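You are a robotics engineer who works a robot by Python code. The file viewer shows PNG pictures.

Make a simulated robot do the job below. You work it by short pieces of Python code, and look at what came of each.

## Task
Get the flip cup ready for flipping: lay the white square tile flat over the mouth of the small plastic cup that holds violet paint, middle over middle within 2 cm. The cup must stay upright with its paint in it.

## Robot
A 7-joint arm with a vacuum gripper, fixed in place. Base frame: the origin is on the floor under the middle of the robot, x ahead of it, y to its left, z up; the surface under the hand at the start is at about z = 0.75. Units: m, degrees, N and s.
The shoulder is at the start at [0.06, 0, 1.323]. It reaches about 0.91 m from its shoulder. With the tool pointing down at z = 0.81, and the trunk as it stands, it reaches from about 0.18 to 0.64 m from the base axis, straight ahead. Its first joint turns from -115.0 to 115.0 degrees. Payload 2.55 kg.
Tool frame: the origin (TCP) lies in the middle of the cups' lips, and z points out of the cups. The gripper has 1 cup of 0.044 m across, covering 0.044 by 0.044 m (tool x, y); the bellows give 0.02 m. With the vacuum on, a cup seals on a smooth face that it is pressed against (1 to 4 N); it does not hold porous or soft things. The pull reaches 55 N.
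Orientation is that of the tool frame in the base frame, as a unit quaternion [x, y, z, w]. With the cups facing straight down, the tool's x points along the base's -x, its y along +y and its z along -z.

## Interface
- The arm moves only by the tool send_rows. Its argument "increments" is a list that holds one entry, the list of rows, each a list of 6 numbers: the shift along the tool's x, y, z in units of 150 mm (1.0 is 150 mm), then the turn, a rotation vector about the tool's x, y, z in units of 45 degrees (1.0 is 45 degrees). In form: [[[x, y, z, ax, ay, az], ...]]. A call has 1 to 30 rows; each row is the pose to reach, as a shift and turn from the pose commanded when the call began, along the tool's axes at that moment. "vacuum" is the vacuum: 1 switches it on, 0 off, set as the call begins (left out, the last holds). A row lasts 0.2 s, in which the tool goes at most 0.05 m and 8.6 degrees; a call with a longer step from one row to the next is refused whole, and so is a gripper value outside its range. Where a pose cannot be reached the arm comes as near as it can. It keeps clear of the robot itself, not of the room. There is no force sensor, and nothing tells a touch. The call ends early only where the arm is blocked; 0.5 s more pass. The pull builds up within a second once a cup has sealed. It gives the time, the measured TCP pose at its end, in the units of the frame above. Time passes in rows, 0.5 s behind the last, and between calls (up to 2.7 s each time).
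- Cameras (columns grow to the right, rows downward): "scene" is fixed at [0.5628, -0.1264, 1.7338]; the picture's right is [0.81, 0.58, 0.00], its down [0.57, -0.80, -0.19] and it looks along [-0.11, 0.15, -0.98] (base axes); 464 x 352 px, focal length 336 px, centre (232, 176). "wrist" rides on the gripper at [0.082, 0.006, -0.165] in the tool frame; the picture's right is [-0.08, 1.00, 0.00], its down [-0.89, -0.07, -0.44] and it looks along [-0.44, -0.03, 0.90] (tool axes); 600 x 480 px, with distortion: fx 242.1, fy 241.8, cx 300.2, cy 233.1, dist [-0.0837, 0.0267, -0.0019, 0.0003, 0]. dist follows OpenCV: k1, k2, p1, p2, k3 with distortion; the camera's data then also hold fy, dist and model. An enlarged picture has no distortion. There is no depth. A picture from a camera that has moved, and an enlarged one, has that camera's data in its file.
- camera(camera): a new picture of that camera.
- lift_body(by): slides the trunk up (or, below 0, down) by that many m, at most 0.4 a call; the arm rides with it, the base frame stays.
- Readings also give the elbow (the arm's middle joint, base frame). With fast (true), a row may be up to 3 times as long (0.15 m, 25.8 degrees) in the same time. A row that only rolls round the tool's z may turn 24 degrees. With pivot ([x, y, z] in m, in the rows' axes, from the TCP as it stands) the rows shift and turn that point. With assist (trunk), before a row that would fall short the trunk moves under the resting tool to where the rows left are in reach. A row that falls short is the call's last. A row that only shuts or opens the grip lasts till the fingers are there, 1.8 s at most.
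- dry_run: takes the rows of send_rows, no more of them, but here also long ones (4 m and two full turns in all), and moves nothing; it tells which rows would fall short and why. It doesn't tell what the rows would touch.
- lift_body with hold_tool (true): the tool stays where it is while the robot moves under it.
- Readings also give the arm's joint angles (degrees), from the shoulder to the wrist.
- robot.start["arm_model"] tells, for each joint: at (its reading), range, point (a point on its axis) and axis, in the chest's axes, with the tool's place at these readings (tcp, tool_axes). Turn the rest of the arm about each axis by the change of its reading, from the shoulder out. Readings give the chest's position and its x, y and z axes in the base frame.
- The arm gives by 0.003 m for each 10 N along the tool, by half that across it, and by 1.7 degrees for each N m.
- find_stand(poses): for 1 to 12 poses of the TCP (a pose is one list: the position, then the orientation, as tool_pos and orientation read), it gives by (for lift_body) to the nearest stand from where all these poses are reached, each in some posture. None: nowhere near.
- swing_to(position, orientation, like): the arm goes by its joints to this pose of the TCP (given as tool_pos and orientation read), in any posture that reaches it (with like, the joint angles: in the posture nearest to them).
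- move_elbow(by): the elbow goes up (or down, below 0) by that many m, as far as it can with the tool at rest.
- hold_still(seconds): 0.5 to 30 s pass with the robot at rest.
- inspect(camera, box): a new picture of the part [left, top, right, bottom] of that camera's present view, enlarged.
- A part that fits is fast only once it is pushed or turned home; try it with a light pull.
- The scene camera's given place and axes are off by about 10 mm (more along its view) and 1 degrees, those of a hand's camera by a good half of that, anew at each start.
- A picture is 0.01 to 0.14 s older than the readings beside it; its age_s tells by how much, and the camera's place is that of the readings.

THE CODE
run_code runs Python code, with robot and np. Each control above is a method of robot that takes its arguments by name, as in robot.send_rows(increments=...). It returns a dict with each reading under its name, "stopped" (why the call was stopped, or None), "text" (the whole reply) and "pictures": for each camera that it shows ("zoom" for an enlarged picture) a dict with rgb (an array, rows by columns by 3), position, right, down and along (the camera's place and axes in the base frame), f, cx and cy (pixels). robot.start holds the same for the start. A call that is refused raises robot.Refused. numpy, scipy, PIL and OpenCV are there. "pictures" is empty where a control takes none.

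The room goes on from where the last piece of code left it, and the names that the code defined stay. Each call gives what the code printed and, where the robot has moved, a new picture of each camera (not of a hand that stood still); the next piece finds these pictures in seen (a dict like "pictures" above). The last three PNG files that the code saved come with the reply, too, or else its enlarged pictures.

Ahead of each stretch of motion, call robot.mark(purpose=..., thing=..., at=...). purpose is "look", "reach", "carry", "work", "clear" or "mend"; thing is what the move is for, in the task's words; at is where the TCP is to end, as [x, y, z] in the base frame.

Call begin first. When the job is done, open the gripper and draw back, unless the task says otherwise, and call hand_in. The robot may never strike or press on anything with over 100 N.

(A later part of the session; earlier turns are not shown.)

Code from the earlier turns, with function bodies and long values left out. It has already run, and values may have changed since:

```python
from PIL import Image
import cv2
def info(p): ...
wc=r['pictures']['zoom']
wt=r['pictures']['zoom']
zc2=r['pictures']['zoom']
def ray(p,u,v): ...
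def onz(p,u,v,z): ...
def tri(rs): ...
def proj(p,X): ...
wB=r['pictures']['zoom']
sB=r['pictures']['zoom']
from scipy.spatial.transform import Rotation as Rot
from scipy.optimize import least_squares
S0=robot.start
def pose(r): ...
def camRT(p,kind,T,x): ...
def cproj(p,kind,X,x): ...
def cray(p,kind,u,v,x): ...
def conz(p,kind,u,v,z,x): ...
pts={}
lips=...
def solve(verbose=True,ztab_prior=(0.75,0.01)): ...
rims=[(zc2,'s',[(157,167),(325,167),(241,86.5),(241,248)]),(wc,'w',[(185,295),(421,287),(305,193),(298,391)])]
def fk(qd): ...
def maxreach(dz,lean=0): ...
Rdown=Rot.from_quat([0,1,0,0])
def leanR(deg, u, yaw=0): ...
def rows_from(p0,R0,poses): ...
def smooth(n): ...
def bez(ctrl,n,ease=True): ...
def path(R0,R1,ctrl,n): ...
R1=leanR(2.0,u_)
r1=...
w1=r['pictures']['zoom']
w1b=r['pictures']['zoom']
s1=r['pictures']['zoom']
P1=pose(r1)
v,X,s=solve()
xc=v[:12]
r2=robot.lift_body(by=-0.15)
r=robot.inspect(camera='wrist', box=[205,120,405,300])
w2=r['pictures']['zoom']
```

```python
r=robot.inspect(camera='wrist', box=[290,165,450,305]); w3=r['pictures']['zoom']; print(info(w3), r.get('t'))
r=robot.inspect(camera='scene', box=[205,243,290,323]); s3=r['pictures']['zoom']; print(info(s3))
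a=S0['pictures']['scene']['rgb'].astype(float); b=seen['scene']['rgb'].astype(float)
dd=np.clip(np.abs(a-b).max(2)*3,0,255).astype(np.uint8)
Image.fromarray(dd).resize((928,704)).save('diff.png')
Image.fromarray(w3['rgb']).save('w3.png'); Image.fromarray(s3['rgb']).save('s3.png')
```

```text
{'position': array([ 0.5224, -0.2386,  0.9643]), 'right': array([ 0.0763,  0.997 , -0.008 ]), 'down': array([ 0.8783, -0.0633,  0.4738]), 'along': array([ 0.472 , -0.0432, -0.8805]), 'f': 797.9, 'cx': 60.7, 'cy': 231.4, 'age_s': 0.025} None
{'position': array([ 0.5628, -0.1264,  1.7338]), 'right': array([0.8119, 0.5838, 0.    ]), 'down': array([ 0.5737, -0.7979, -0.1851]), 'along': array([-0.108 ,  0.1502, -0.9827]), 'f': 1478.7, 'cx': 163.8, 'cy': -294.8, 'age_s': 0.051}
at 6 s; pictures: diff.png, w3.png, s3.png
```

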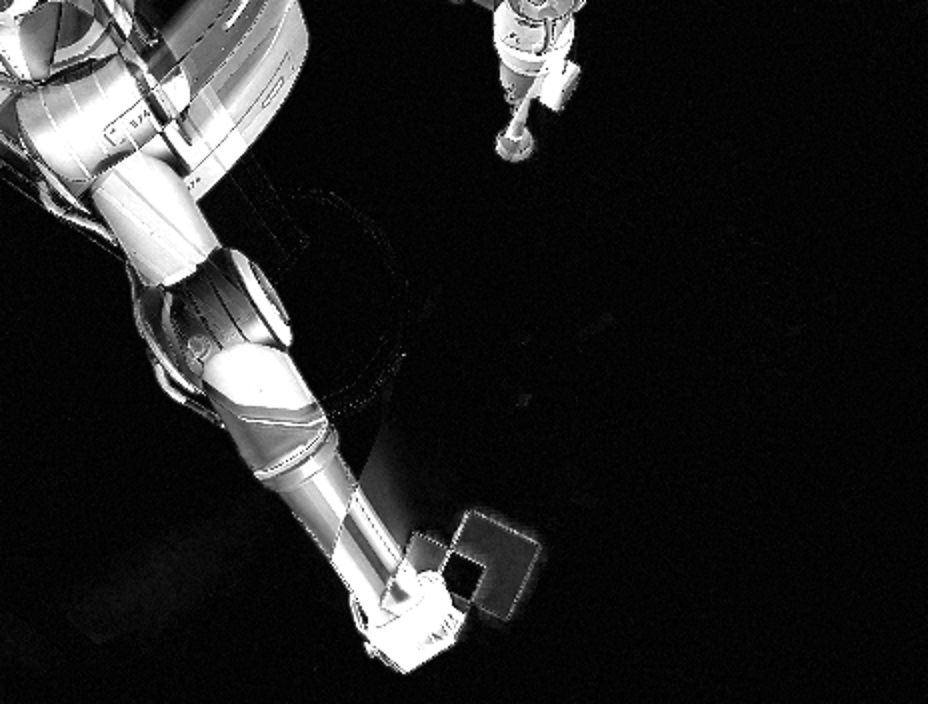

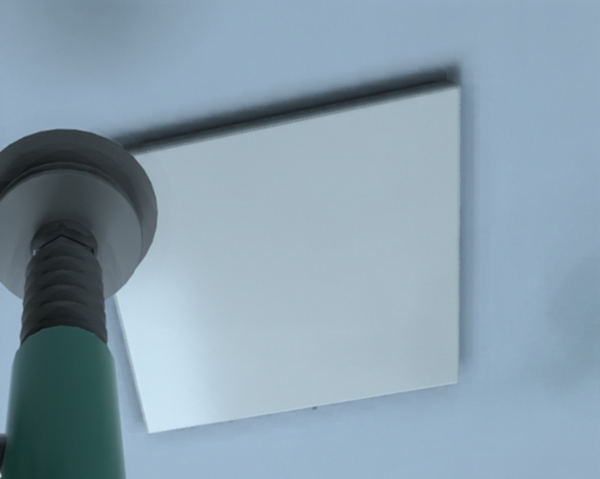

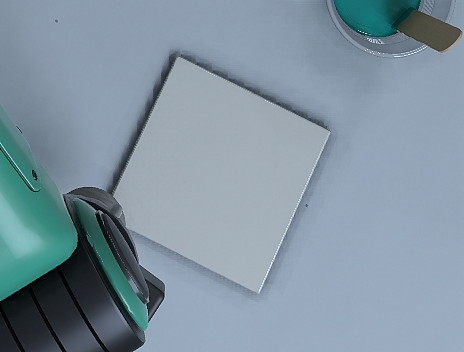

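```python
pts['n0']=('tile',[(s3,'s',177,56),(w3,'w',459.5,86)])
pts['n1']=('tile',[(s3,'s',330.5,132),(w3,'w',458,383)])
pts['n2']=('tile',[(s3,'s',258.5,293),(w3,'w',149,433)])
pts['d4'][1].append((w3,'w',314.5,408)); pts['d4'][1].append((s3,'s',306.5,205.5))
pts['d10'][1].append((s3,'s',56.5,21))
v,X,s=solve(); xc=v[:12]
N=np.array([X['n%d'%i] for i in range(3)]); print(N,np.linalg.norm(N[0]-N[1]),np.linalg.norm(N[2]-N[1]))
tn=(N[0]+N[2])/2; print(tn, 'radial',np.linalg.norm(tn[:2]-[0.061,0.0]))
for i in range(3): print(conz(s3,'s',*pts['n%d'%i][1][0][2:],v[13],xc),conz(w3,'w',*pts['n%d'%i][1][1][2:],v[13],xc))
for lean in [0,1,2,3,4,5,6]:
    print(lean,[round(maxreach(dz,lean)[0],4) for dz in (-0.38,-0.41,-0.44,-0.46)])
```

```text
cost 42.05663317335039 78 max 1.8124425077164361
scene [-0.0006 -0.0021  0.0158] [0.7161 1.0986 0.5679] wrist [-0.001   0.0023 -0.0041] [-0.1708  0.0814 -0.4876]
ztab,ztile,rl [0.7486 0.7538 0.0223] [0.0011 0.0012 0.0001]
rim [0.5588 0.2818 0.817  0.0312] [0.0009 0.0006 0.0014 0.0003]
[[ 0.5533 -0.2008  0.7534]
 [ 0.6586 -0.1846  0.7537]
 [ 0.6756 -0.2896  0.754 ]
 [ 0.5708 -0.3066  0.7539]] [ 0.6146 -0.2454  0.7537] [0.0007 0.0005 0.0012] [0.1072 0.1065 0.1063 0.1062]
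[[ 0.5996 -0.1361  0.7538]
 [ 0.7053 -0.119   0.7538]
 [ 0.7216 -0.224   0.7538]] 0.1070622339807044 0.10622111997737407
[ 0.6606 -0.1801  0.7538] radial 0.6260326158075633
[ 0.5986 -0.1356  0.7538] [ 0.5997 -0.1361  0.7538]
[ 0.7046 -0.1185  0.7538] [ 0.7054 -0.1191  0.7538]
[ 0.7212 -0.2237  0.7538] [ 0.7217 -0.2241  0.7538]
0 [np.float64(0.5942), np.float64(0.597), np.float64(0.597), np.float64(0.5954)]
1 [np.float64(0.6022), np.float64(0.6046), np.float64(0.6041), np.float64(0.6022)]
2 [np.float64(0.6101), np.float64(0.612), np.float64(0.611), np.float64(0.6088)]
3 [np.float64(0.6179), np.float64(0.6192), np.float64(0.6178), np.float64(0.6152)]
4 [np.float64(0.6254), np.float64(0.6263), np.float64(0.6243), np.float64(0.6214)]
5 [np.float64(0.6328), np.float64(0.6331), np.float64(0.6306), np.float64(0.6274)]
6 [np.float64(0.64), np.float64(0.6398), np.float64(0.6368), np.float64(0.6331)]
at 6 s; pictures: none, as the robot has not moved
```

```python
print('earlier picture corner',conz(w2,'w',358,459,v[13],xc),N[2])
teal=conz(sB,'s',256,293,0.839,xc); print('teal rim',teal,np.linalg.norm(conz(sB,'s',215,293,0.839,xc)-teal), tri([cray(sB,'s',256,293,xc),cray(wB,'w',170,319,xc)]))
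e=(N[1]-N[0])[:2]; e/=np.linalg.norm(e); print('tile edge to teal axis',np.cross(np.r_[e,0],np.r_[teal[:2]-N[0][:2],0])[2])
un=(tn[:2]-[0.061,0]); un/=np.linalg.norm(un)
pc=np.array([0.6096,-0.2463,0.80]); Rc=R1
for lean,off in [(3,0.008),(3,0.010),(3,0.012),(2.5,0.014),(2,0.016)]:
    g=tn[:2]-off*un; R2=leanR(lean,un)
    ps=path(Rc,R2,[pc,[g[0],g[1],0.80],[g[0],g[1],0.795],[g[0],g[1],0.765]],6)+[([g[0],g[1],z],R2) for z in (0.757,0.751,0.747)]
    print(lean,off,robot.dry_run(increments=[rows_from(pc,Rc,ps)])['text'])
```

```text
earlier picture corner [ 0.7215 -0.2233  0.7538] [ 0.7216 -0.224   0.7538]
teal rim [ 0.6765 -0.0318  0.839 ] 0.03820474404207927 (array([ 0.676 , -0.0322,  0.8401]), [np.float64(0.0004409328242308902), np.float64(0.0004409328242309541)])
tile edge to teal axis 0.09071549296891615
3 0.008 every row is in reach
3 0.01 every row is in reach
3 0.012 every row is in reach
2.5 0.014 every row is in reach
2 0.016 every row is in reach
at 6 s; pictures: scene, wrist
```

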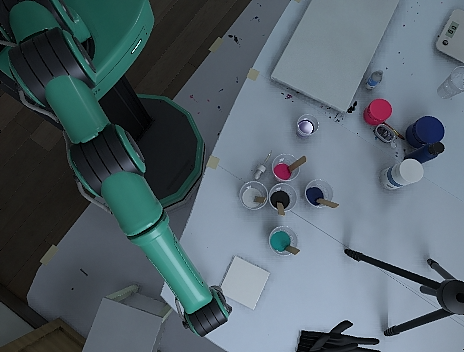

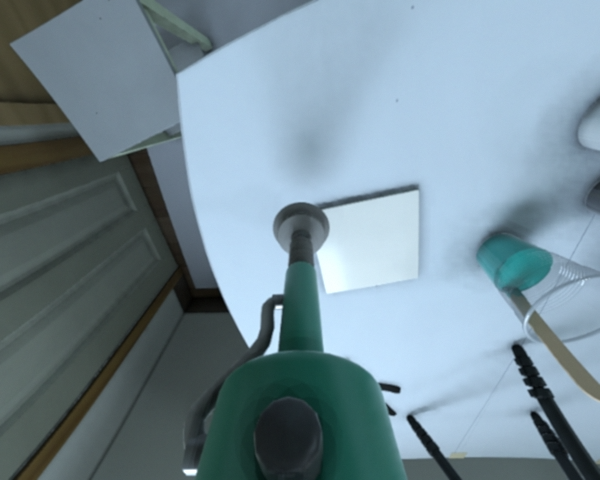

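```python
g=tn[:2]-0.011*un; R2=leanR(3.0,un)
ps=path(Rc,R2,[pc,[g[0],g[1],0.80],[g[0],g[1],0.795],[g[0],g[1],0.765]],6)+[([g[0],g[1],z],R2) for z in (0.757,0.751,0.747,0.747,0.747)]
robot.mark(purpose='reach',thing='white square tile',at=[float(g[0]),float(g[1]),0.747])
r3=robot.send_rows(increments=[rows_from(pc,Rc,ps)],vacuum=1); print(r3['text'])
pc=np.array(ps[-1][0]);Rc=R2; print(pc,Rc.as_quat())
r=robot.inspect(camera='wrist', box=[190,135,410,315]); w4=r['pictures']['zoom']; print(info(w4))
for i in range(3): print(cproj(w4,'w',N[i],xc))
print(cproj(w4,'w',N[0]+N[2]-N[1],xc))
```

```text
t: 8.7
tool_pos: [0.6514, -0.1768, 0.7552]
orientation: [-0.002, 1.0, -0.006, 0.03]
joint angles: [16.8, 93.9, -1.5, 26.7, 0.3, 57.6, -17.3]
elbow: [0.3553, -0.0935, 1.1493]
joints allow a turn about the tool's z of: [190.0, -150.0]
trunk travel left (down, up): [-0.751, 0.239]
chest position: [-0.0058, 0.0034, 1.2014]
chest axes: [[1.0, 0.0, 0.0044], [0.0, 1.0, -0.0019], [-0.0044, 0.0019, 1.0]]
[ 0.65   -0.1769  0.747 ] [ 0.      0.9997 -0.0075  0.0251]
{'position': array([ 0.5604, -0.1697,  0.9163]), 'right': array([ 0.0761,  0.997 , -0.0087]), 'down': array([ 0.865 , -0.0616,  0.498 ]), 'along': array([ 0.496 , -0.0454, -0.8672]), 'f': 625.8, 'cx': 300.6, 'cy': 260.3, 'age_s': 0.025}
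[450.661   62.2317]
[484.9475 373.648 ]
[189.6505 421.3777]
[ 70.5047 146.7143]
at 9 s; pictures: scene, wrist, 070_zoom.png
```

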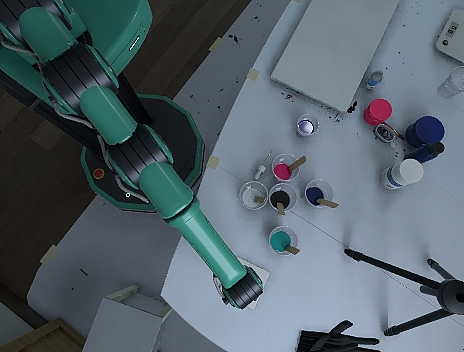

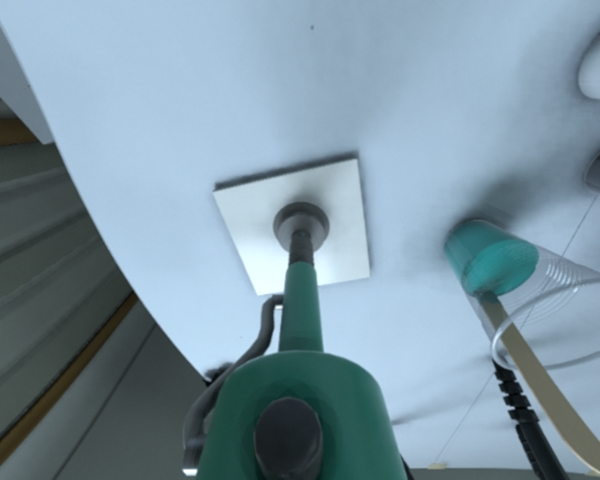

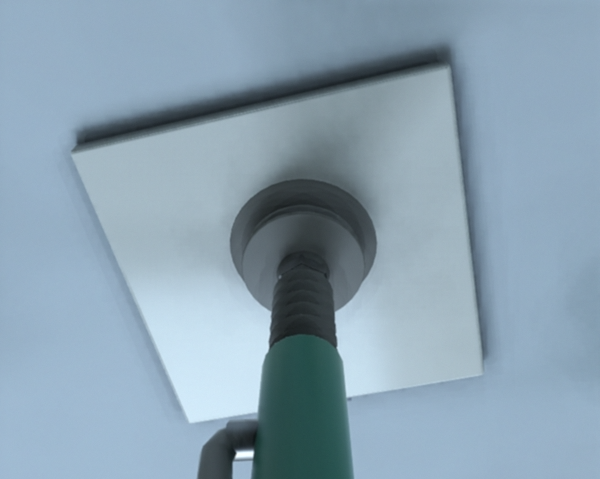

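```python
for nm,uv in [('pink',(314,65)),('blue',(405,196)),('white',(205,181))]:
    print(nm,conz(sB,'s',*uv,0.886,xc))
top=np.array([0.618,-0.165,0.905])
ps=[(pc+[0,0,0.009],Rc)]+path(Rc,Rc,[pc+[0,0,0.009],pc+[0,0,0.07],[0.635,-0.172,0.86],top],8)
rows=rows_from(pc,Rc,ps)
d=robot.dry_run(increments=[rows]); print(d['text'])
if 'every row' in d['text']:
    robot.mark(purpose='carry',thing='white square tile',at=[0.548,0.279,0.824])
    r4=robot.send_rows(increments=[rows],vacuum=1); print(r4['text'])
    pc=np.array(ps[-1][0])
    r=robot.inspect(camera='wrist', box=[190,135,410,315]); w5=r['pictures']['zoom']; print(info(w5))
```

```text
pink [0.6008 0.1676 0.886 ]
blue [0.7335 0.1123 0.886 ]
white [0.5782 0.0199 0.886 ]
every row is in reach
t: 11.6
tool_pos: [0.6165, -0.1656, 0.9058]
orientation: [-0.001, 1.0, -0.01, 0.024]
joint angles: [16.6, 55.2, 10.8, 57.7, 0.0, 53.5, -16.8]
elbow: [0.3341, -0.0826, 1.3219]
joints allow a turn about the tool's z of: [190.0, -150.0]
trunk travel left (down, up): [-0.751, 0.239]
chest position: [-0.0039, 0.0009, 1.2015]
chest axes: [[1.0, 0.0, 0.0026], [0.0, 1.0, -0.0016], [-0.0026, 0.0016, 1.0]]
{'position': array([ 0.5259, -0.1561,  1.0675]), 'right': array([ 0.0753,  0.9971, -0.0115]), 'down': array([ 0.87  , -0.0602,  0.4893]), 'along': array([ 0.4872, -0.0468, -0.872 ]), 'f': 625.8, 'cx': 300.6, 'cy': 260.3, 'age_s': 0.046}
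at 12 s; pictures: scene, wrist, 074_zoom.png
```

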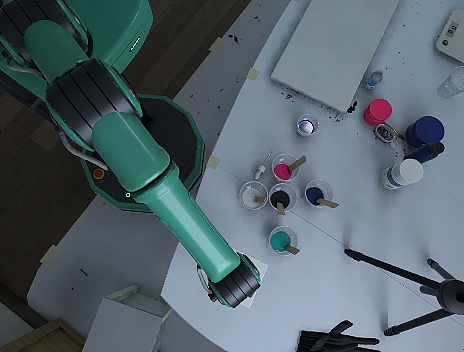

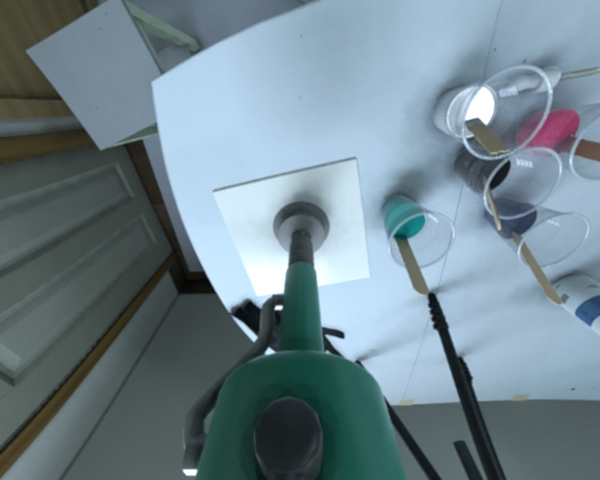

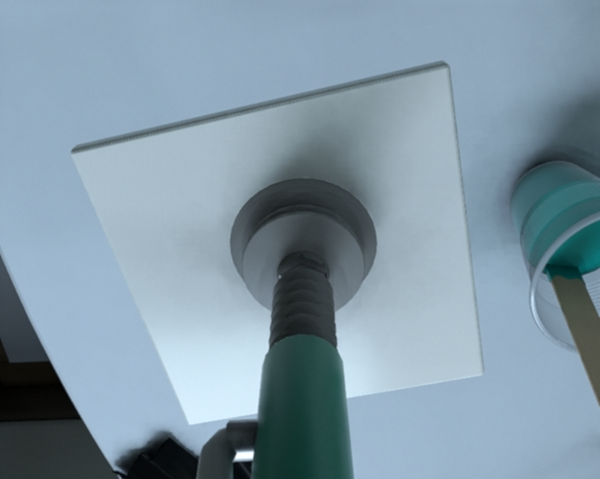

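```python
def tile_pose(pic,P,uvs,side=0.1066):
    tp,tR=P; h=side/2
    loc=np.array([[-h,h,0],[h,h,0],[h,-h,0],[-h,-h,0]])
    def res(y):
        Xs=Rot.from_rotvec(y[3:]).apply(loc)+y[:3]
        return (cproj(pic,'w',Xs,xc)-np.array(uvs)).ravel()
    s=least_squares(res,np.r_[tp,0,0,0.16],x_scale=0.01); y=s.x
    n=Rot.from_rotvec(y[3:]).apply([0,0,1])
    return y[:3],n,tR.T@(y[:3]-tp),tR.T@n,np.abs(s.fun).max()
print(tile_pose(w4,pose(r3),[(450,66),(483,374),(189,423),(71,153)]))
print(tile_pose(w5,pose(r4),[(449.5,66),(483.5,374.5),(189,424),(71,154)]))
r=robot.inspect(camera='wrist', box=[320,145,380,193]); w6=r['pictures']['zoom']; print(info(w6))
r=robot.inspect(camera='wrist', box=[200,165,260,213]); w7=r['pictures']['zoom']; print(info(w7))
r=robot.inspect(camera='scene', box=[277,103,337,148]); zc3=r['pictures']['zoom']
print(np.abs(zc3['rgb'].astype(float)-zc2['rgb']).mean())
```

```text
(array([ 0.6618, -0.1804,  0.7533]), array([0.0032, 0.0043, 1.    ]), array([-0.0103, -0.0036,  0.0025]), array([-0.0632, -0.0078, -0.998 ]), np.float64(0.46406365709322017))
(array([ 0.6258, -0.167 ,  0.9037]), array([0.0101, 0.0067, 0.9999]), array([-0.0092, -0.0014,  0.0026]), array([-0.0581, -0.0133, -0.9982]), np.float64(0.5673777475273027))
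{'position': array([ 0.5259, -0.1561,  1.0675]), 'right': array([ 0.0753,  0.9971, -0.0115]), 'down': array([ 0.87  , -0.0602,  0.4893]), 'along': array([ 0.4872, -0.0468, -0.872 ]), 'f': 2341.8, 'cx': -188.7, 'cy': 867.7, 'age_s': 0.046}
{'position': array([ 0.5259, -0.1561,  1.0675]), 'right': array([ 0.0753,  0.9971, -0.0115]), 'down': array([ 0.87  , -0.0602,  0.4893]), 'along': array([ 0.4872, -0.0468, -0.872 ]), 'f': 2347.3, 'cx': 990.7, 'cy': 673.3, 'age_s': 0.046}
0.9956610828108673
at 12 s; pictures: 076_zoom.png, 077_zoom.png, 078_zoom.png
```

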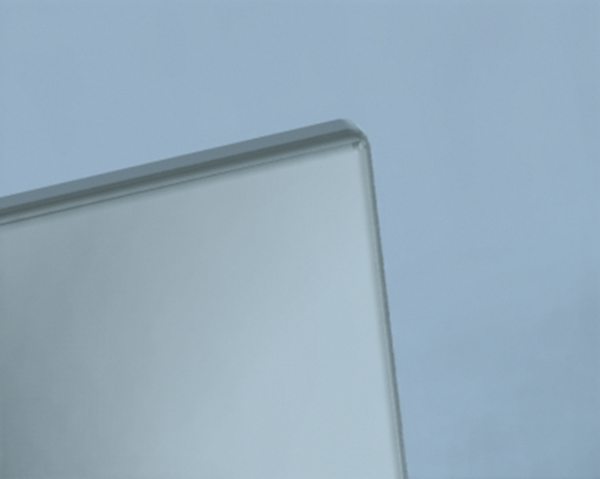

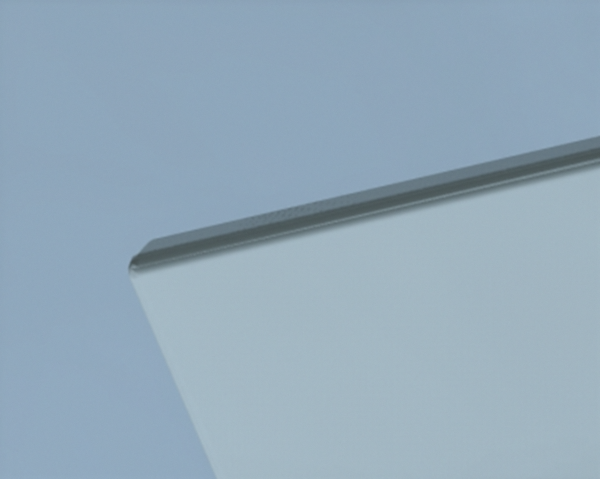

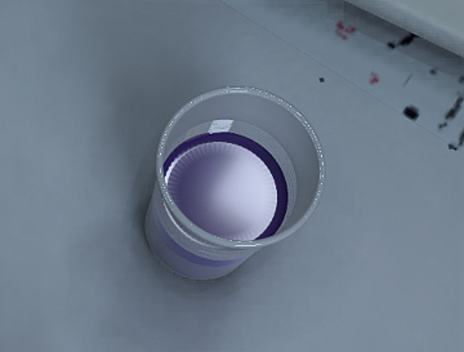

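```python
c5,n5,_,_,_=tile_pose(w5,pose(r4),[(449.5,66),(483.5,374.5),(189,424),(71,154)])
for pic,a,b in [(w6,(364,141),(343,120)),(w7,(130,270),(152,239))]:
    o,d=cray(pic,'w',*a,xc); Xt=o+d*((c5-o)@n5)/(d@n5)
    print('thickness',[(t,np.round(cproj(pic,'w',Xt-t*n5,xc))) for t in (0.004,0.005,0.006,0.007,0.008)],b)
Rflat=Rot.from_quat(r3['orientation'])
pre=np.array([0.553,0.185,0.932])
ps=path(Rc,Rflat,[pc,[0.606,-0.13,0.955],[0.575,0.0,0.95],pre],11)
print(np.array([p for p,_ in ps]))
rows=rows_from(pc,Rc,ps)
d=robot.dry_run(increments=[rows_from(pc,Rc,ps+[([0.549,0.283,z],Rflat) for z in (0.90,0.86,0.82)])]); print(d['text'])
if 'every row' in d['text']:
    robot.mark(purpose='carry',thing='white square tile',at=[0.549,0.283,0.825])
    r5=robot.send_rows(increments=[rows],vacuum=1); print(r5['text'])
    pc=np.array(ps[-1][0]);Rc=Rflat
    r=robot.inspect(camera='wrist', box=[320,140,440,236]); w8=r['pictures']['zoom']; print(info(w8))
    print(cproj(w8,'w',v[15:18],xc))
```

```text
thickness [(0.004, array([353., 128.])), (0.005, array([350., 125.])), (0.006, array([348., 122.])), (0.007, array([345., 119.])), (0.008, array([342., 116.]))] (343, 120)
thickness [(0.004, array([147., 252.])), (0.005, array([151., 247.])), (0.006, array([155., 243.])), (0.007, array([159., 238.])), (0.008, array([163., 234.]))] (152, 239)
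[[ 0.6135 -0.1505  0.9193]
 [ 0.6069 -0.1258  0.9314]
 [ 0.5993 -0.0935  0.9393]
 [ 0.5913 -0.0563  0.9434]
 [ 0.5835 -0.0163  0.9447]
 [ 0.5761  0.0246  0.9439]
 [ 0.5695  0.0648  0.942 ]
 [ 0.5638  0.1026  0.9393]
 [ 0.5592  0.1363  0.9365]
 [ 0.5555  0.1643  0.934 ]
 [ 0.553   0.185   0.932 ]]
every row is in reach
t: 14.1
tool_pos: [0.5519, 0.1849, 0.9322]
orientation: [-0.001, 0.999, -0.006, 0.032]
joint angles: [-21.4, 39.1, 17.2, 73.8, -2.5, 46.9, 23.0]
elbow: [0.2898, 0.0908, 1.3799]
joints allow a turn about the tool's z of: [150.0, -190.0]
trunk travel left (down, up): [-0.751, 0.239]
chest position: [-0.0027, 0.0003, 1.2012]
chest axes: [[1.0, 0.0, 0.0027], [0.0, 1.0, -0.0009], [-0.0027, 0.0009, 1.0]]
{'position': array([0.4599, 0.1938, 1.0927]), 'right': array([ 0.0789,  0.9968, -0.0075]), 'down': array([ 0.864 , -0.0647,  0.4993]), 'along': array([ 0.4973, -0.0458, -0.8663]), 'f': 1162.7, 'cx': -95.2, 'cy': 463.1, 'age_s': 0.03}
[302.8329 220.1619]
at 14 s; pictures: scene, wrist, 081_zoom.png
```

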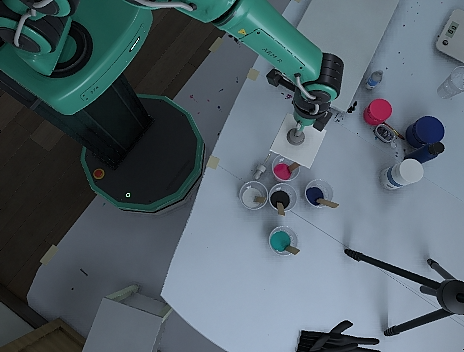

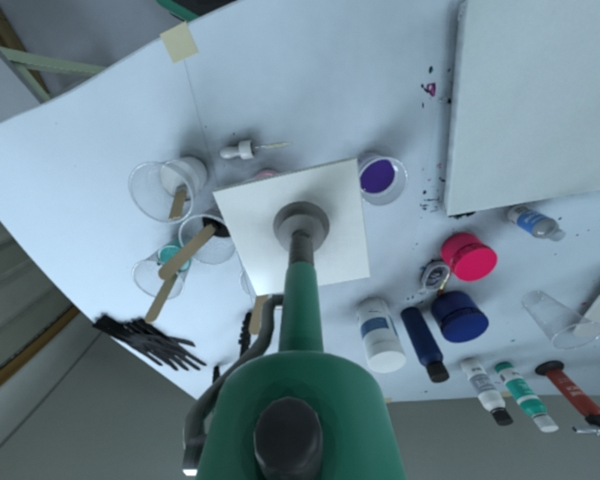

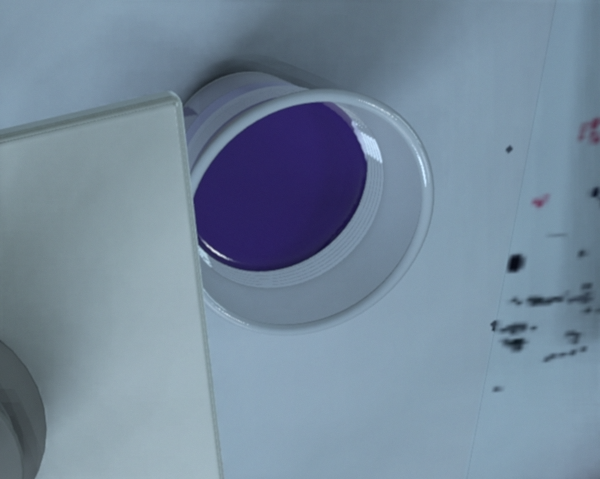

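```python
pts['d1'][1].append((w8,'w',509,149)); pts['d2'][1].append((w8,'w',540,201)); pts['d3'][1].append((w8,'w',516,262))
rims.append((w8,'w',[(434,190),(328,88),(283,335),(400,113),(385,297)]))
v,X,s=solve(); xc=v[:12]
th=np.linspace(0,2*np.pi,48,endpoint=False)
C=v[15:18]+v[18]*np.stack([np.cos(th),np.sin(th),0*th],1)
ims=[]
for pic,k in [(w8,'w'),(wc,'w'),(zc2,'s')]:
    im=cv2.resize(pic['rgb'],None,fx=2,fy=2,interpolation=cv2.INTER_CUBIC)
    for u,w_ in cproj(pic,k,C,xc): cv2.circle(im,(int(round(2*u)),int(round(2*w_))),2,(255,0,0),-1)
    ims.append(im)
for i,im in enumerate(ims): Image.fromarray(im).save('ov%d.png'%i)
# the rim from the two wrist views alone, relative to the paint specks on the table
def rr(y): return [np.linalg.norm(conz(p,k,u,w_,y[2],xc)-y[:3])-y[3] for p,k,es in rims if k=='w' for u,w_ in es]
print(least_squares(rr,v[15:19],x_scale=0.01).x,[tri([cray(*o,xc) for o in pts[n][1] if o[1]=='w'])[0] for n in ('d1','d2','d3')])
```

```text
cost 45.35620744364663 89 max 1.8139295549747225
scene [-0.     -0.0022  0.0157] [0.7073 1.0522 0.5487] wrist [-0.0009  0.0024 -0.0036] [-0.1203  0.0642 -0.5118]
ztab,ztile,rl [0.7483 0.7533 0.0223] [0.001  0.0011 0.0001]
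rim [0.5584 0.2818 0.8169 0.0313] [0.0007 0.0006 0.0014 0.0002]
[[ 0.5533 -0.2009  0.7529]
 [ 0.6586 -0.1847  0.7533]
 [ 0.6756 -0.2896  0.7535]
 [ 0.5708 -0.3067  0.7535]] [ 0.6146 -0.2455  0.7533] [0.0006 0.0004 0.0012] [0.1073 0.1065 0.1063 0.1062]
[0.5581 0.2816 0.8175 0.0313] [array([0.5645, 0.3615, 0.7496]), array([0.5814, 0.3742, 0.7486]), array([0.6003, 0.3702, 0.7499])]
at 14 s; pictures: ov0.png, ov1.png, ov2.png
```

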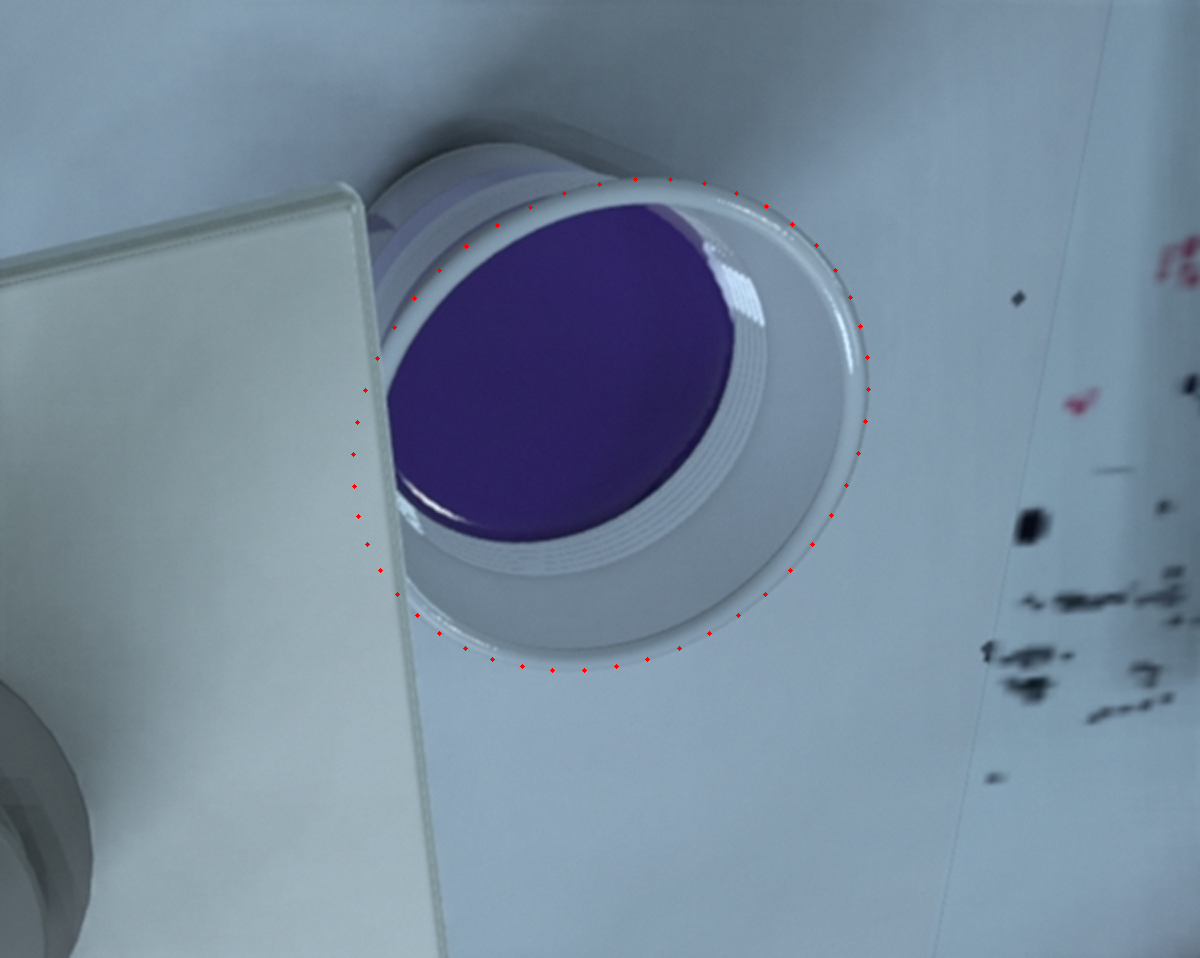

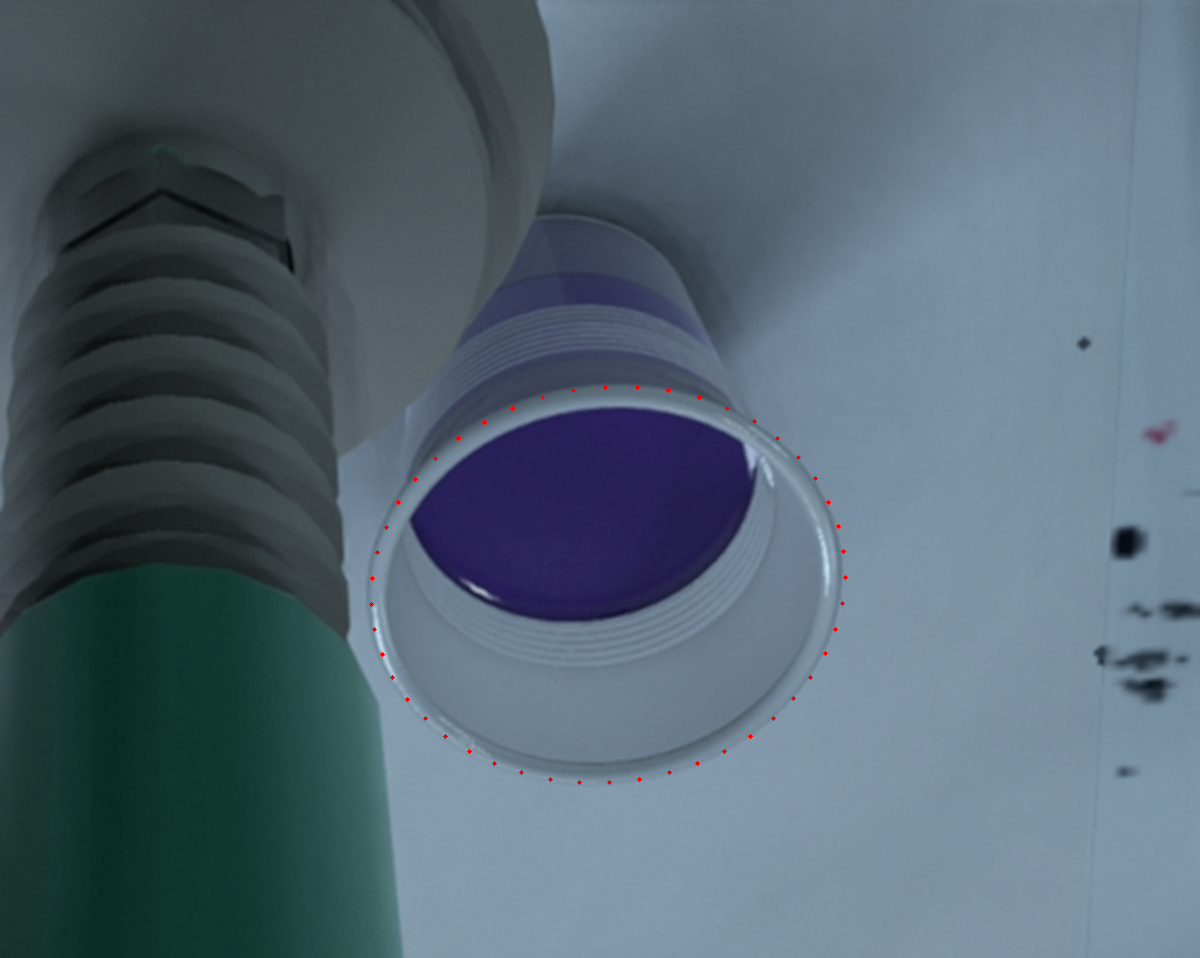

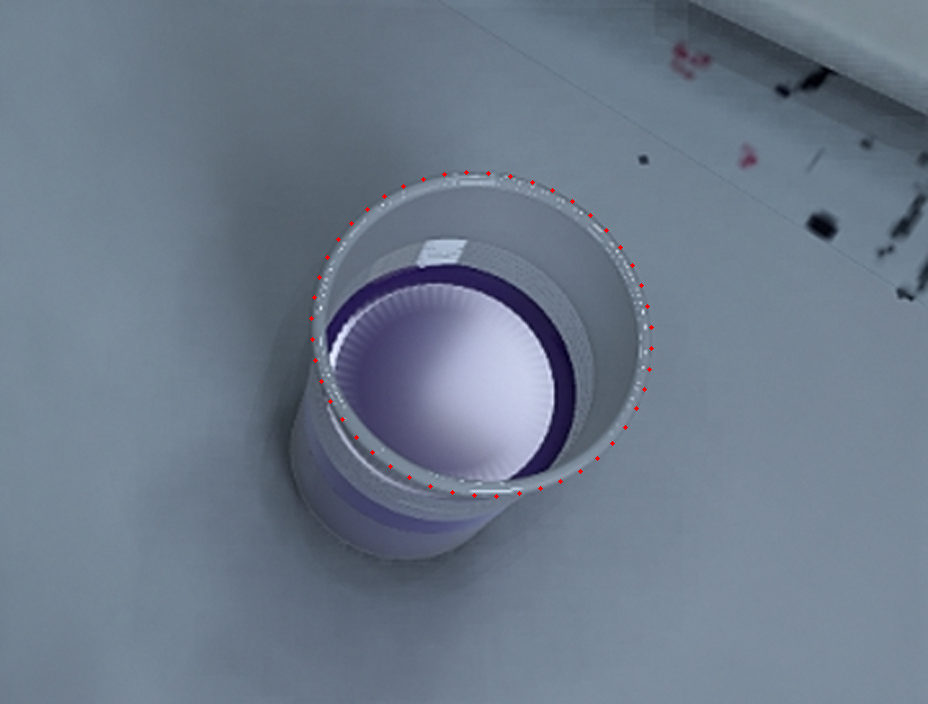

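```python
gx,gy=0.549,0.284
ps=path(Rc,Rc,[pc,[0.550,gy,0.932],[gx,gy,0.90],[gx,gy,0.842]],8)+[([gx,gy,z],Rc) for z in (0.835,0.831,0.828,0.8265,0.8255)]
robot.mark(purpose='carry',thing='white square tile',at=[gx,gy,0.825])
r6=robot.send_rows(increments=[rows_from(pc,Rc,ps)],vacuum=1); print(r6['text'])
pc=np.array(ps[-1][0])
r=robot.inspect(camera='wrist', box=[190,135,410,315]); w9=r['pictures']['zoom']; print(info(w9))
r=robot.inspect(camera='scene', box=[267,88,347,158]); s9=r['pictures']['zoom']
print(tile_pose(w9,pose(r6),[(449.5,66),(483.5,374.5),(189,424),(71,154)]))
```

```text
t: 17.5
tool_pos: [0.5493, 0.2835, 0.8276]
orientation: [-0.001, 0.999, -0.005, 0.032]
joint angles: [-31.0, 59.9, 15.4, 57.1, -3.1, 45.0, 33.2]
elbow: [0.3144, 0.152, 1.2864]
joints allow a turn about the tool's z of: [130.0, -200.0]
trunk travel left (down, up): [-0.751, 0.239]
chest position: [-0.0039, -0.0004, 1.2016]
chest axes: [[1.0, 0.0, 0.0025], [0.0, 1.0, -0.0003], [-0.0025, 0.0003, 1.0]]
{'position': array([0.4564, 0.2907, 0.9874]), 'right': array([ 0.0793,  0.9968, -0.0055]), 'down': array([ 0.8636, -0.066 ,  0.4999]), 'along': array([ 0.4979, -0.0444, -0.8661]), 'f': 625.8, 'cx': 300.6, 'cy': 260.3, 'age_s': 0.032}
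(array([0.5585, 0.2802, 0.8244]), array([-0.0014,  0.0021,  1.    ]), array([-0.0089, -0.0033,  0.0039]), array([-0.0625, -0.0079, -0.998 ]), np.float64(0.5673777896140848))
at 18 s; pictures: scene, wrist, 084_zoom.png, 085_zoom.png
```

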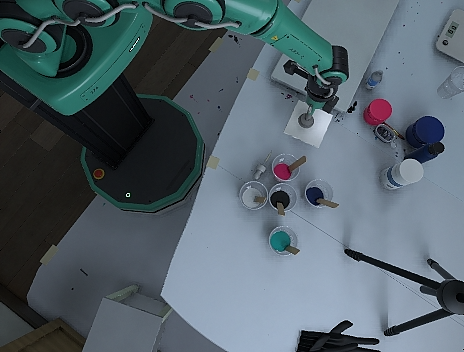

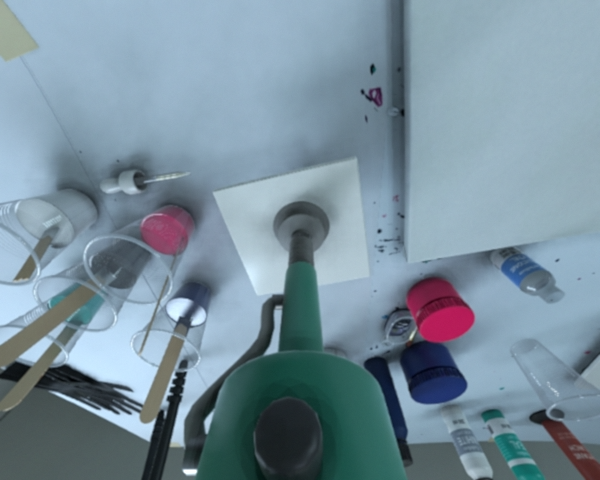

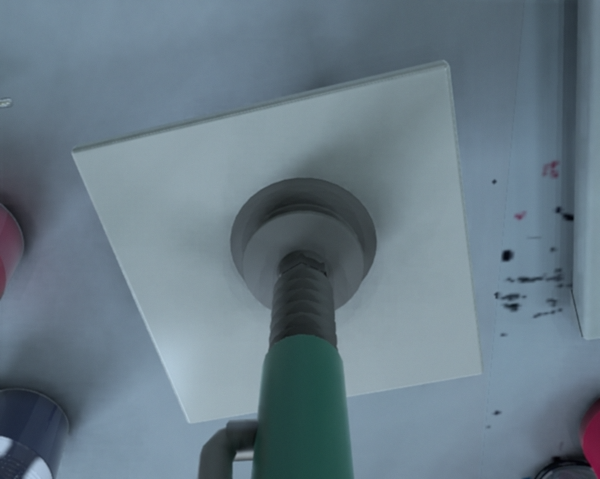

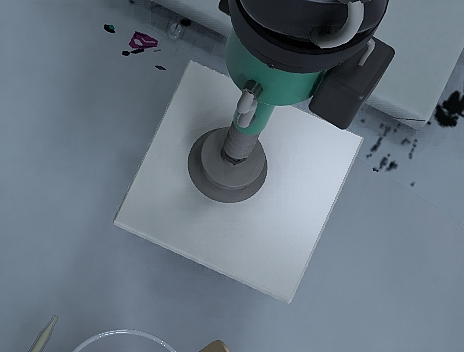

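```python
r=robot.inspect(camera='wrist', box=[320,145,380,193]); w10=r['pictures']['zoom']
r=robot.inspect(camera='wrist', box=[200,165,260,213]); w11=r['pictures']['zoom']
Image.fromarray(np.vstack([np.hstack([w6['rgb'][60:260,250:450],w10['rgb'][60:260,250:450]]),np.hstack([w7['rgb'][180:380,60:260],w11['rgb'][180:380,60:260]])])).resize((800,800),Image.BICUBIC).save('cmp.png')
# tile height from the table marks seen beside it
for n,uv in [('d1',(494,181.5)),('d2',(520,216)),('d3',(508,255.5))]:
    print(n,cproj(w9,'w',X[n],xc),uv)
r=robot.inspect(camera='scene', box=[280,115,325,149]); s10=r['pictures']['zoom']
im=s10['rgb'].astype(float); im=np.clip((im-70)*2.5,0,255).astype(np.uint8); im=cv2.resize(im,None,fx=2,fy=2,interpolation=cv2.INTER_CUBIC)
B=np.array([v[15],v[16],0.7485])+0.021*np.stack([np.cos(th),np.sin(th),0*th],1)
for u,w_ in cproj(s10,'s',B,xc): cv2.circle(im,(int(2*u),int(2*w_)),1,(255,0,0),-1)
Image.fromarray(im).save('s10.png')
for uv in [(191,60),(363,138),(290,303),(114,222)]: print(conz(s9,'s',*uv,0.8255,xc))
```

```text
d1 [496.595  182.2107] (494, 181.5)
d2 [522.4492 216.1985] (520, 216)
d3 [509.7164 255.8856] (508, 255.5)
[0.4976 0.3243 0.8255]
[0.6021 0.3411 0.8255]
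[0.6196 0.2356 0.8255]
[0.5146 0.2185 0.8255]
at 18 s; pictures: cmp.png, s10.png
```

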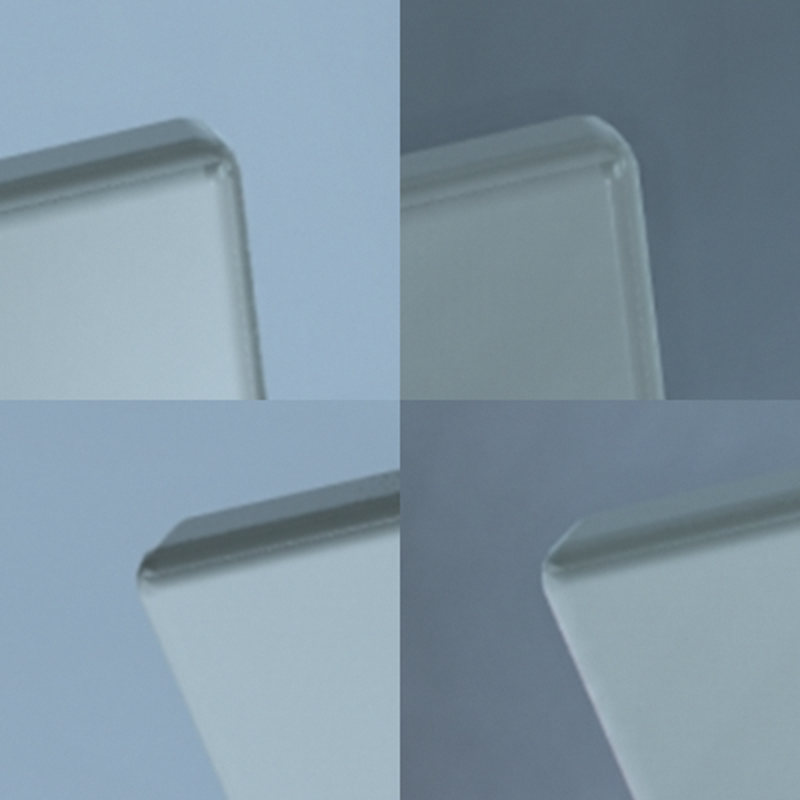

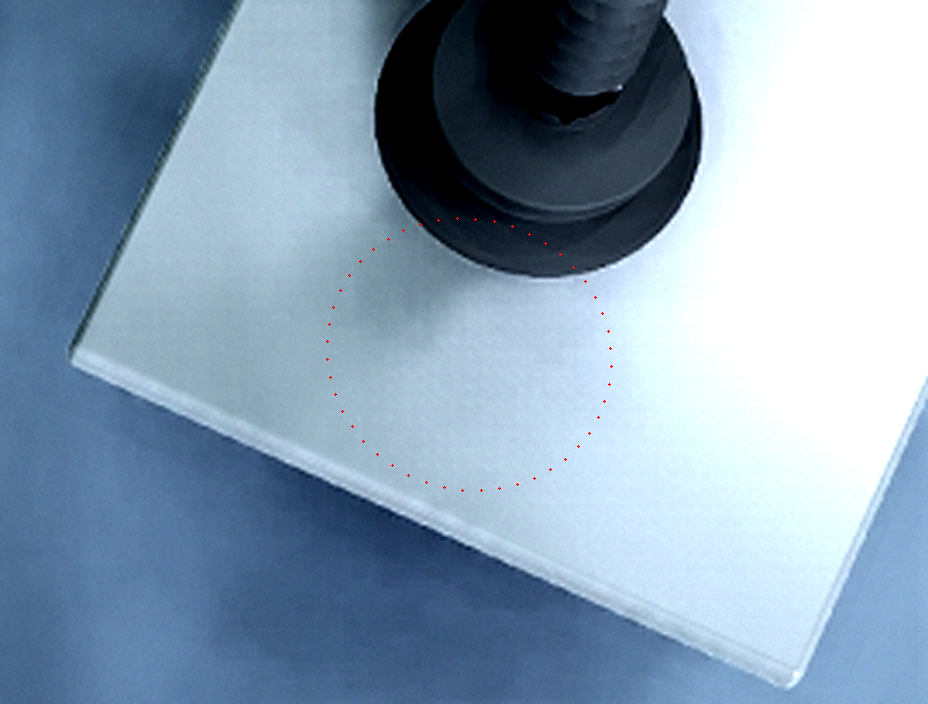

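```python
end=np.array([0.43,0.265,0.92])
ps=[(pc,Rc)]*5+[(pc+[0,0,0.004],Rc),(pc+[0,0,0.012],Rc)]+path(Rc,Rdown,[pc+[0,0,0.012],pc+[0,0,0.07],[0.50,0.276,0.915],end],7)
rows=rows_from(pc,Rc,ps)
d=robot.dry_run(increments=[rows]); print(d['text'])
if 'every row' in d['text']:
    robot.mark(purpose='clear',thing='white square tile',at=[float(a) for a in end])
    r7=robot.send_rows(increments=[rows],vacuum=0); print(r7['text'])
    pc=end;Rc=Rdown
    r=robot.inspect(camera='wrist', box=[235,200,415,345]); w12=r['pictures']['zoom']; print(info(w12))
    r=robot.inspect(camera='scene', box=[267,88,347,158]); s12=r['pictures']['zoom']
```

```text
every row is in reach
t: 21.8
tool_pos: [0.43, 0.2655, 0.9207]
orientation: [-0.001, 1.0, 0.001, 0.001]
joint angles: [-35.4, 27.6, 23.6, 87.9, 0.3, 40.5, 35.1]
elbow: [0.2385, 0.1258, 1.4118]
joints allow a turn about the tool's z of: [130.0, -200.0]
trunk travel left (down, up): [-0.751, 0.239]
chest position: [0.0022, 0.0024, 1.2013]
chest axes: [[1.0, 0.0, -0.0007], [0.0, 1.0, -0.0021], [0.0007, 0.0021, 1.0]]
{'position': array([0.3472, 0.2706, 1.0866]), 'right': array([0.0788, 0.9969, 0.003 ]), 'down': array([ 0.8911, -0.0718,  0.4481]), 'along': array([ 0.4469, -0.0326, -0.894 ]), 'f': 772.7, 'cx': 216.8, 'cy': 107.2, 'age_s': 0.05}
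at 22 s; pictures: scene, wrist, 092_zoom.png, 093_zoom.png
```

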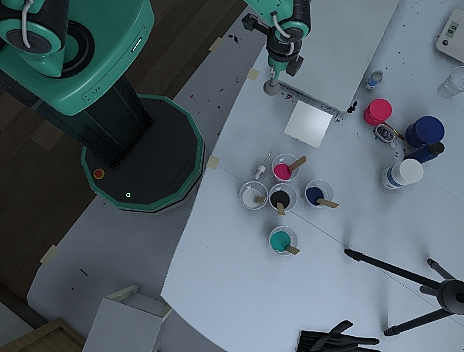

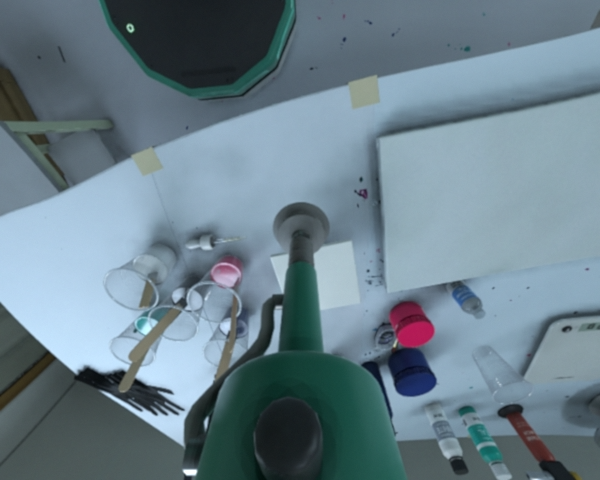

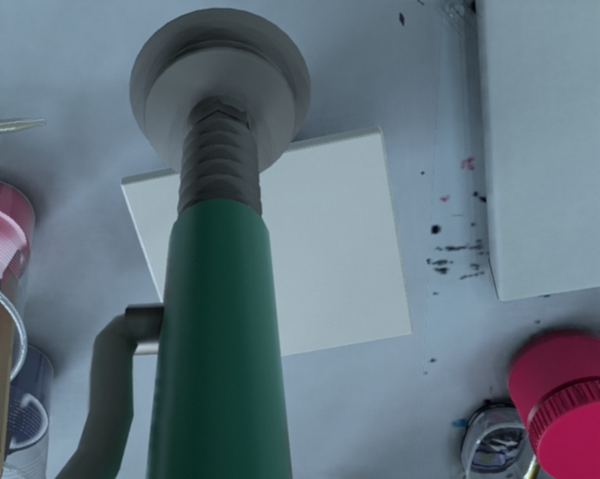

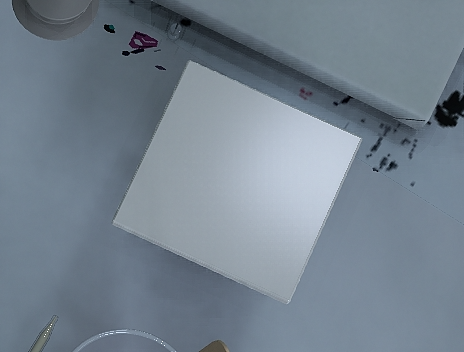

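```python
sc=[(190,60.5),(362,138.5),(289,303.5),(113,222.5)]
for a,b in [(sc[0],(382,131)),(sc[1],(412,333)),(sc[3],(120.5,184))]:
    print(tri([cray(s12,'s',*a,xc),cray(w12,'w',*b,xc)]))
T=np.array([conz(s12,'s',*a,0.8255,xc) for a in sc]); print(T.mean(0),'cup',v[15:18],'off',np.linalg.norm(T.mean(0)[:2]-v[15:17]))
r=robot.inspect(camera='wrist', box=[295,222,345,262]); w13=r['pictures']['zoom']
a=S0['pictures']['scene']['rgb'].astype(float); b=seen['scene']['rgb'].astype(float)
Image.fromarray(np.clip(np.abs(a-b).max(2)*3,0,255).astype(np.uint8)).resize((928,704)).save('diff.png')
im=w13['rgb'].copy()
for u,w_ in cproj(w13,'w',B,xc): cv2.circle(im,(int(u),int(w_)),1,(255,0,0),-1)
Image.fromarray(im).save('w13.png')
```

```text
(array([0.4971, 0.3244, 0.8237]), [np.float64(0.00019307392545733052), np.float64(0.00019307392545738001)])
(array([0.6018, 0.3405, 0.8249]), [np.float64(0.0002837715441528406), np.float64(0.00028377154415268053)])
(array([0.5142, 0.2186, 0.8237]), [np.float64(5.9339474462630394e-05), np.float64(5.9339474462484006e-05)])
[0.5582 0.2793 0.8255] cup [0.5584 0.2818 0.8169] off 0.002533607525611801
at 22 s; pictures: diff.png, w13.png
```

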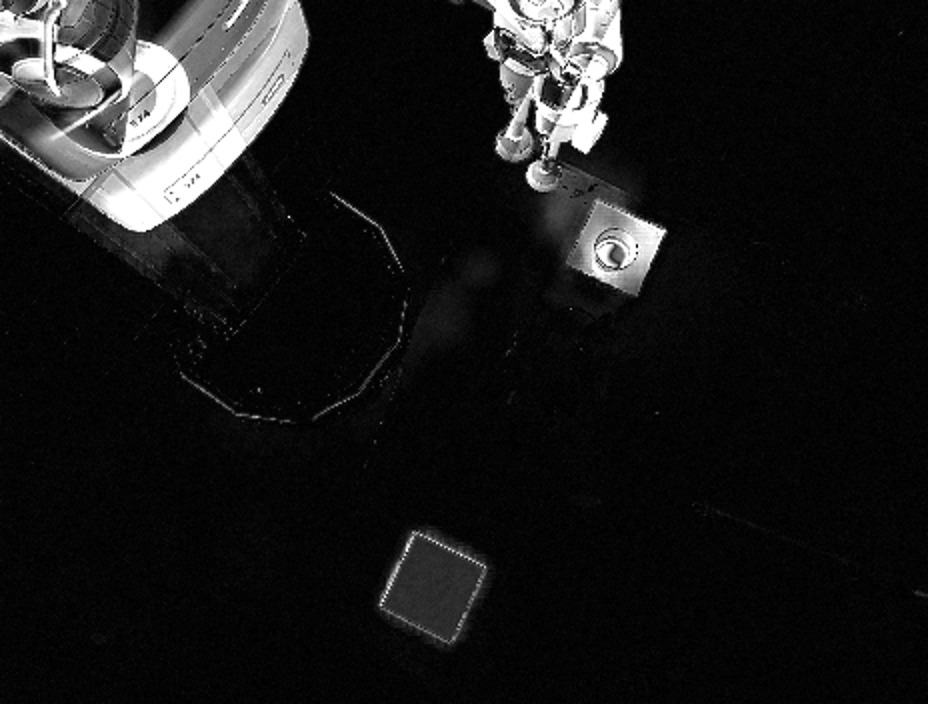

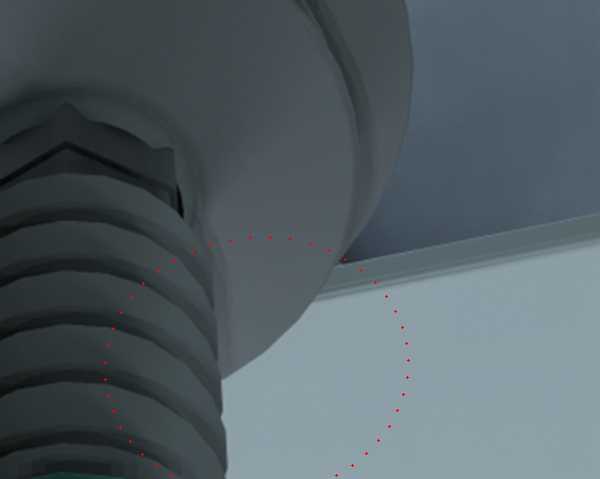

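Request:
hand_in()

```text
Handed in.
```

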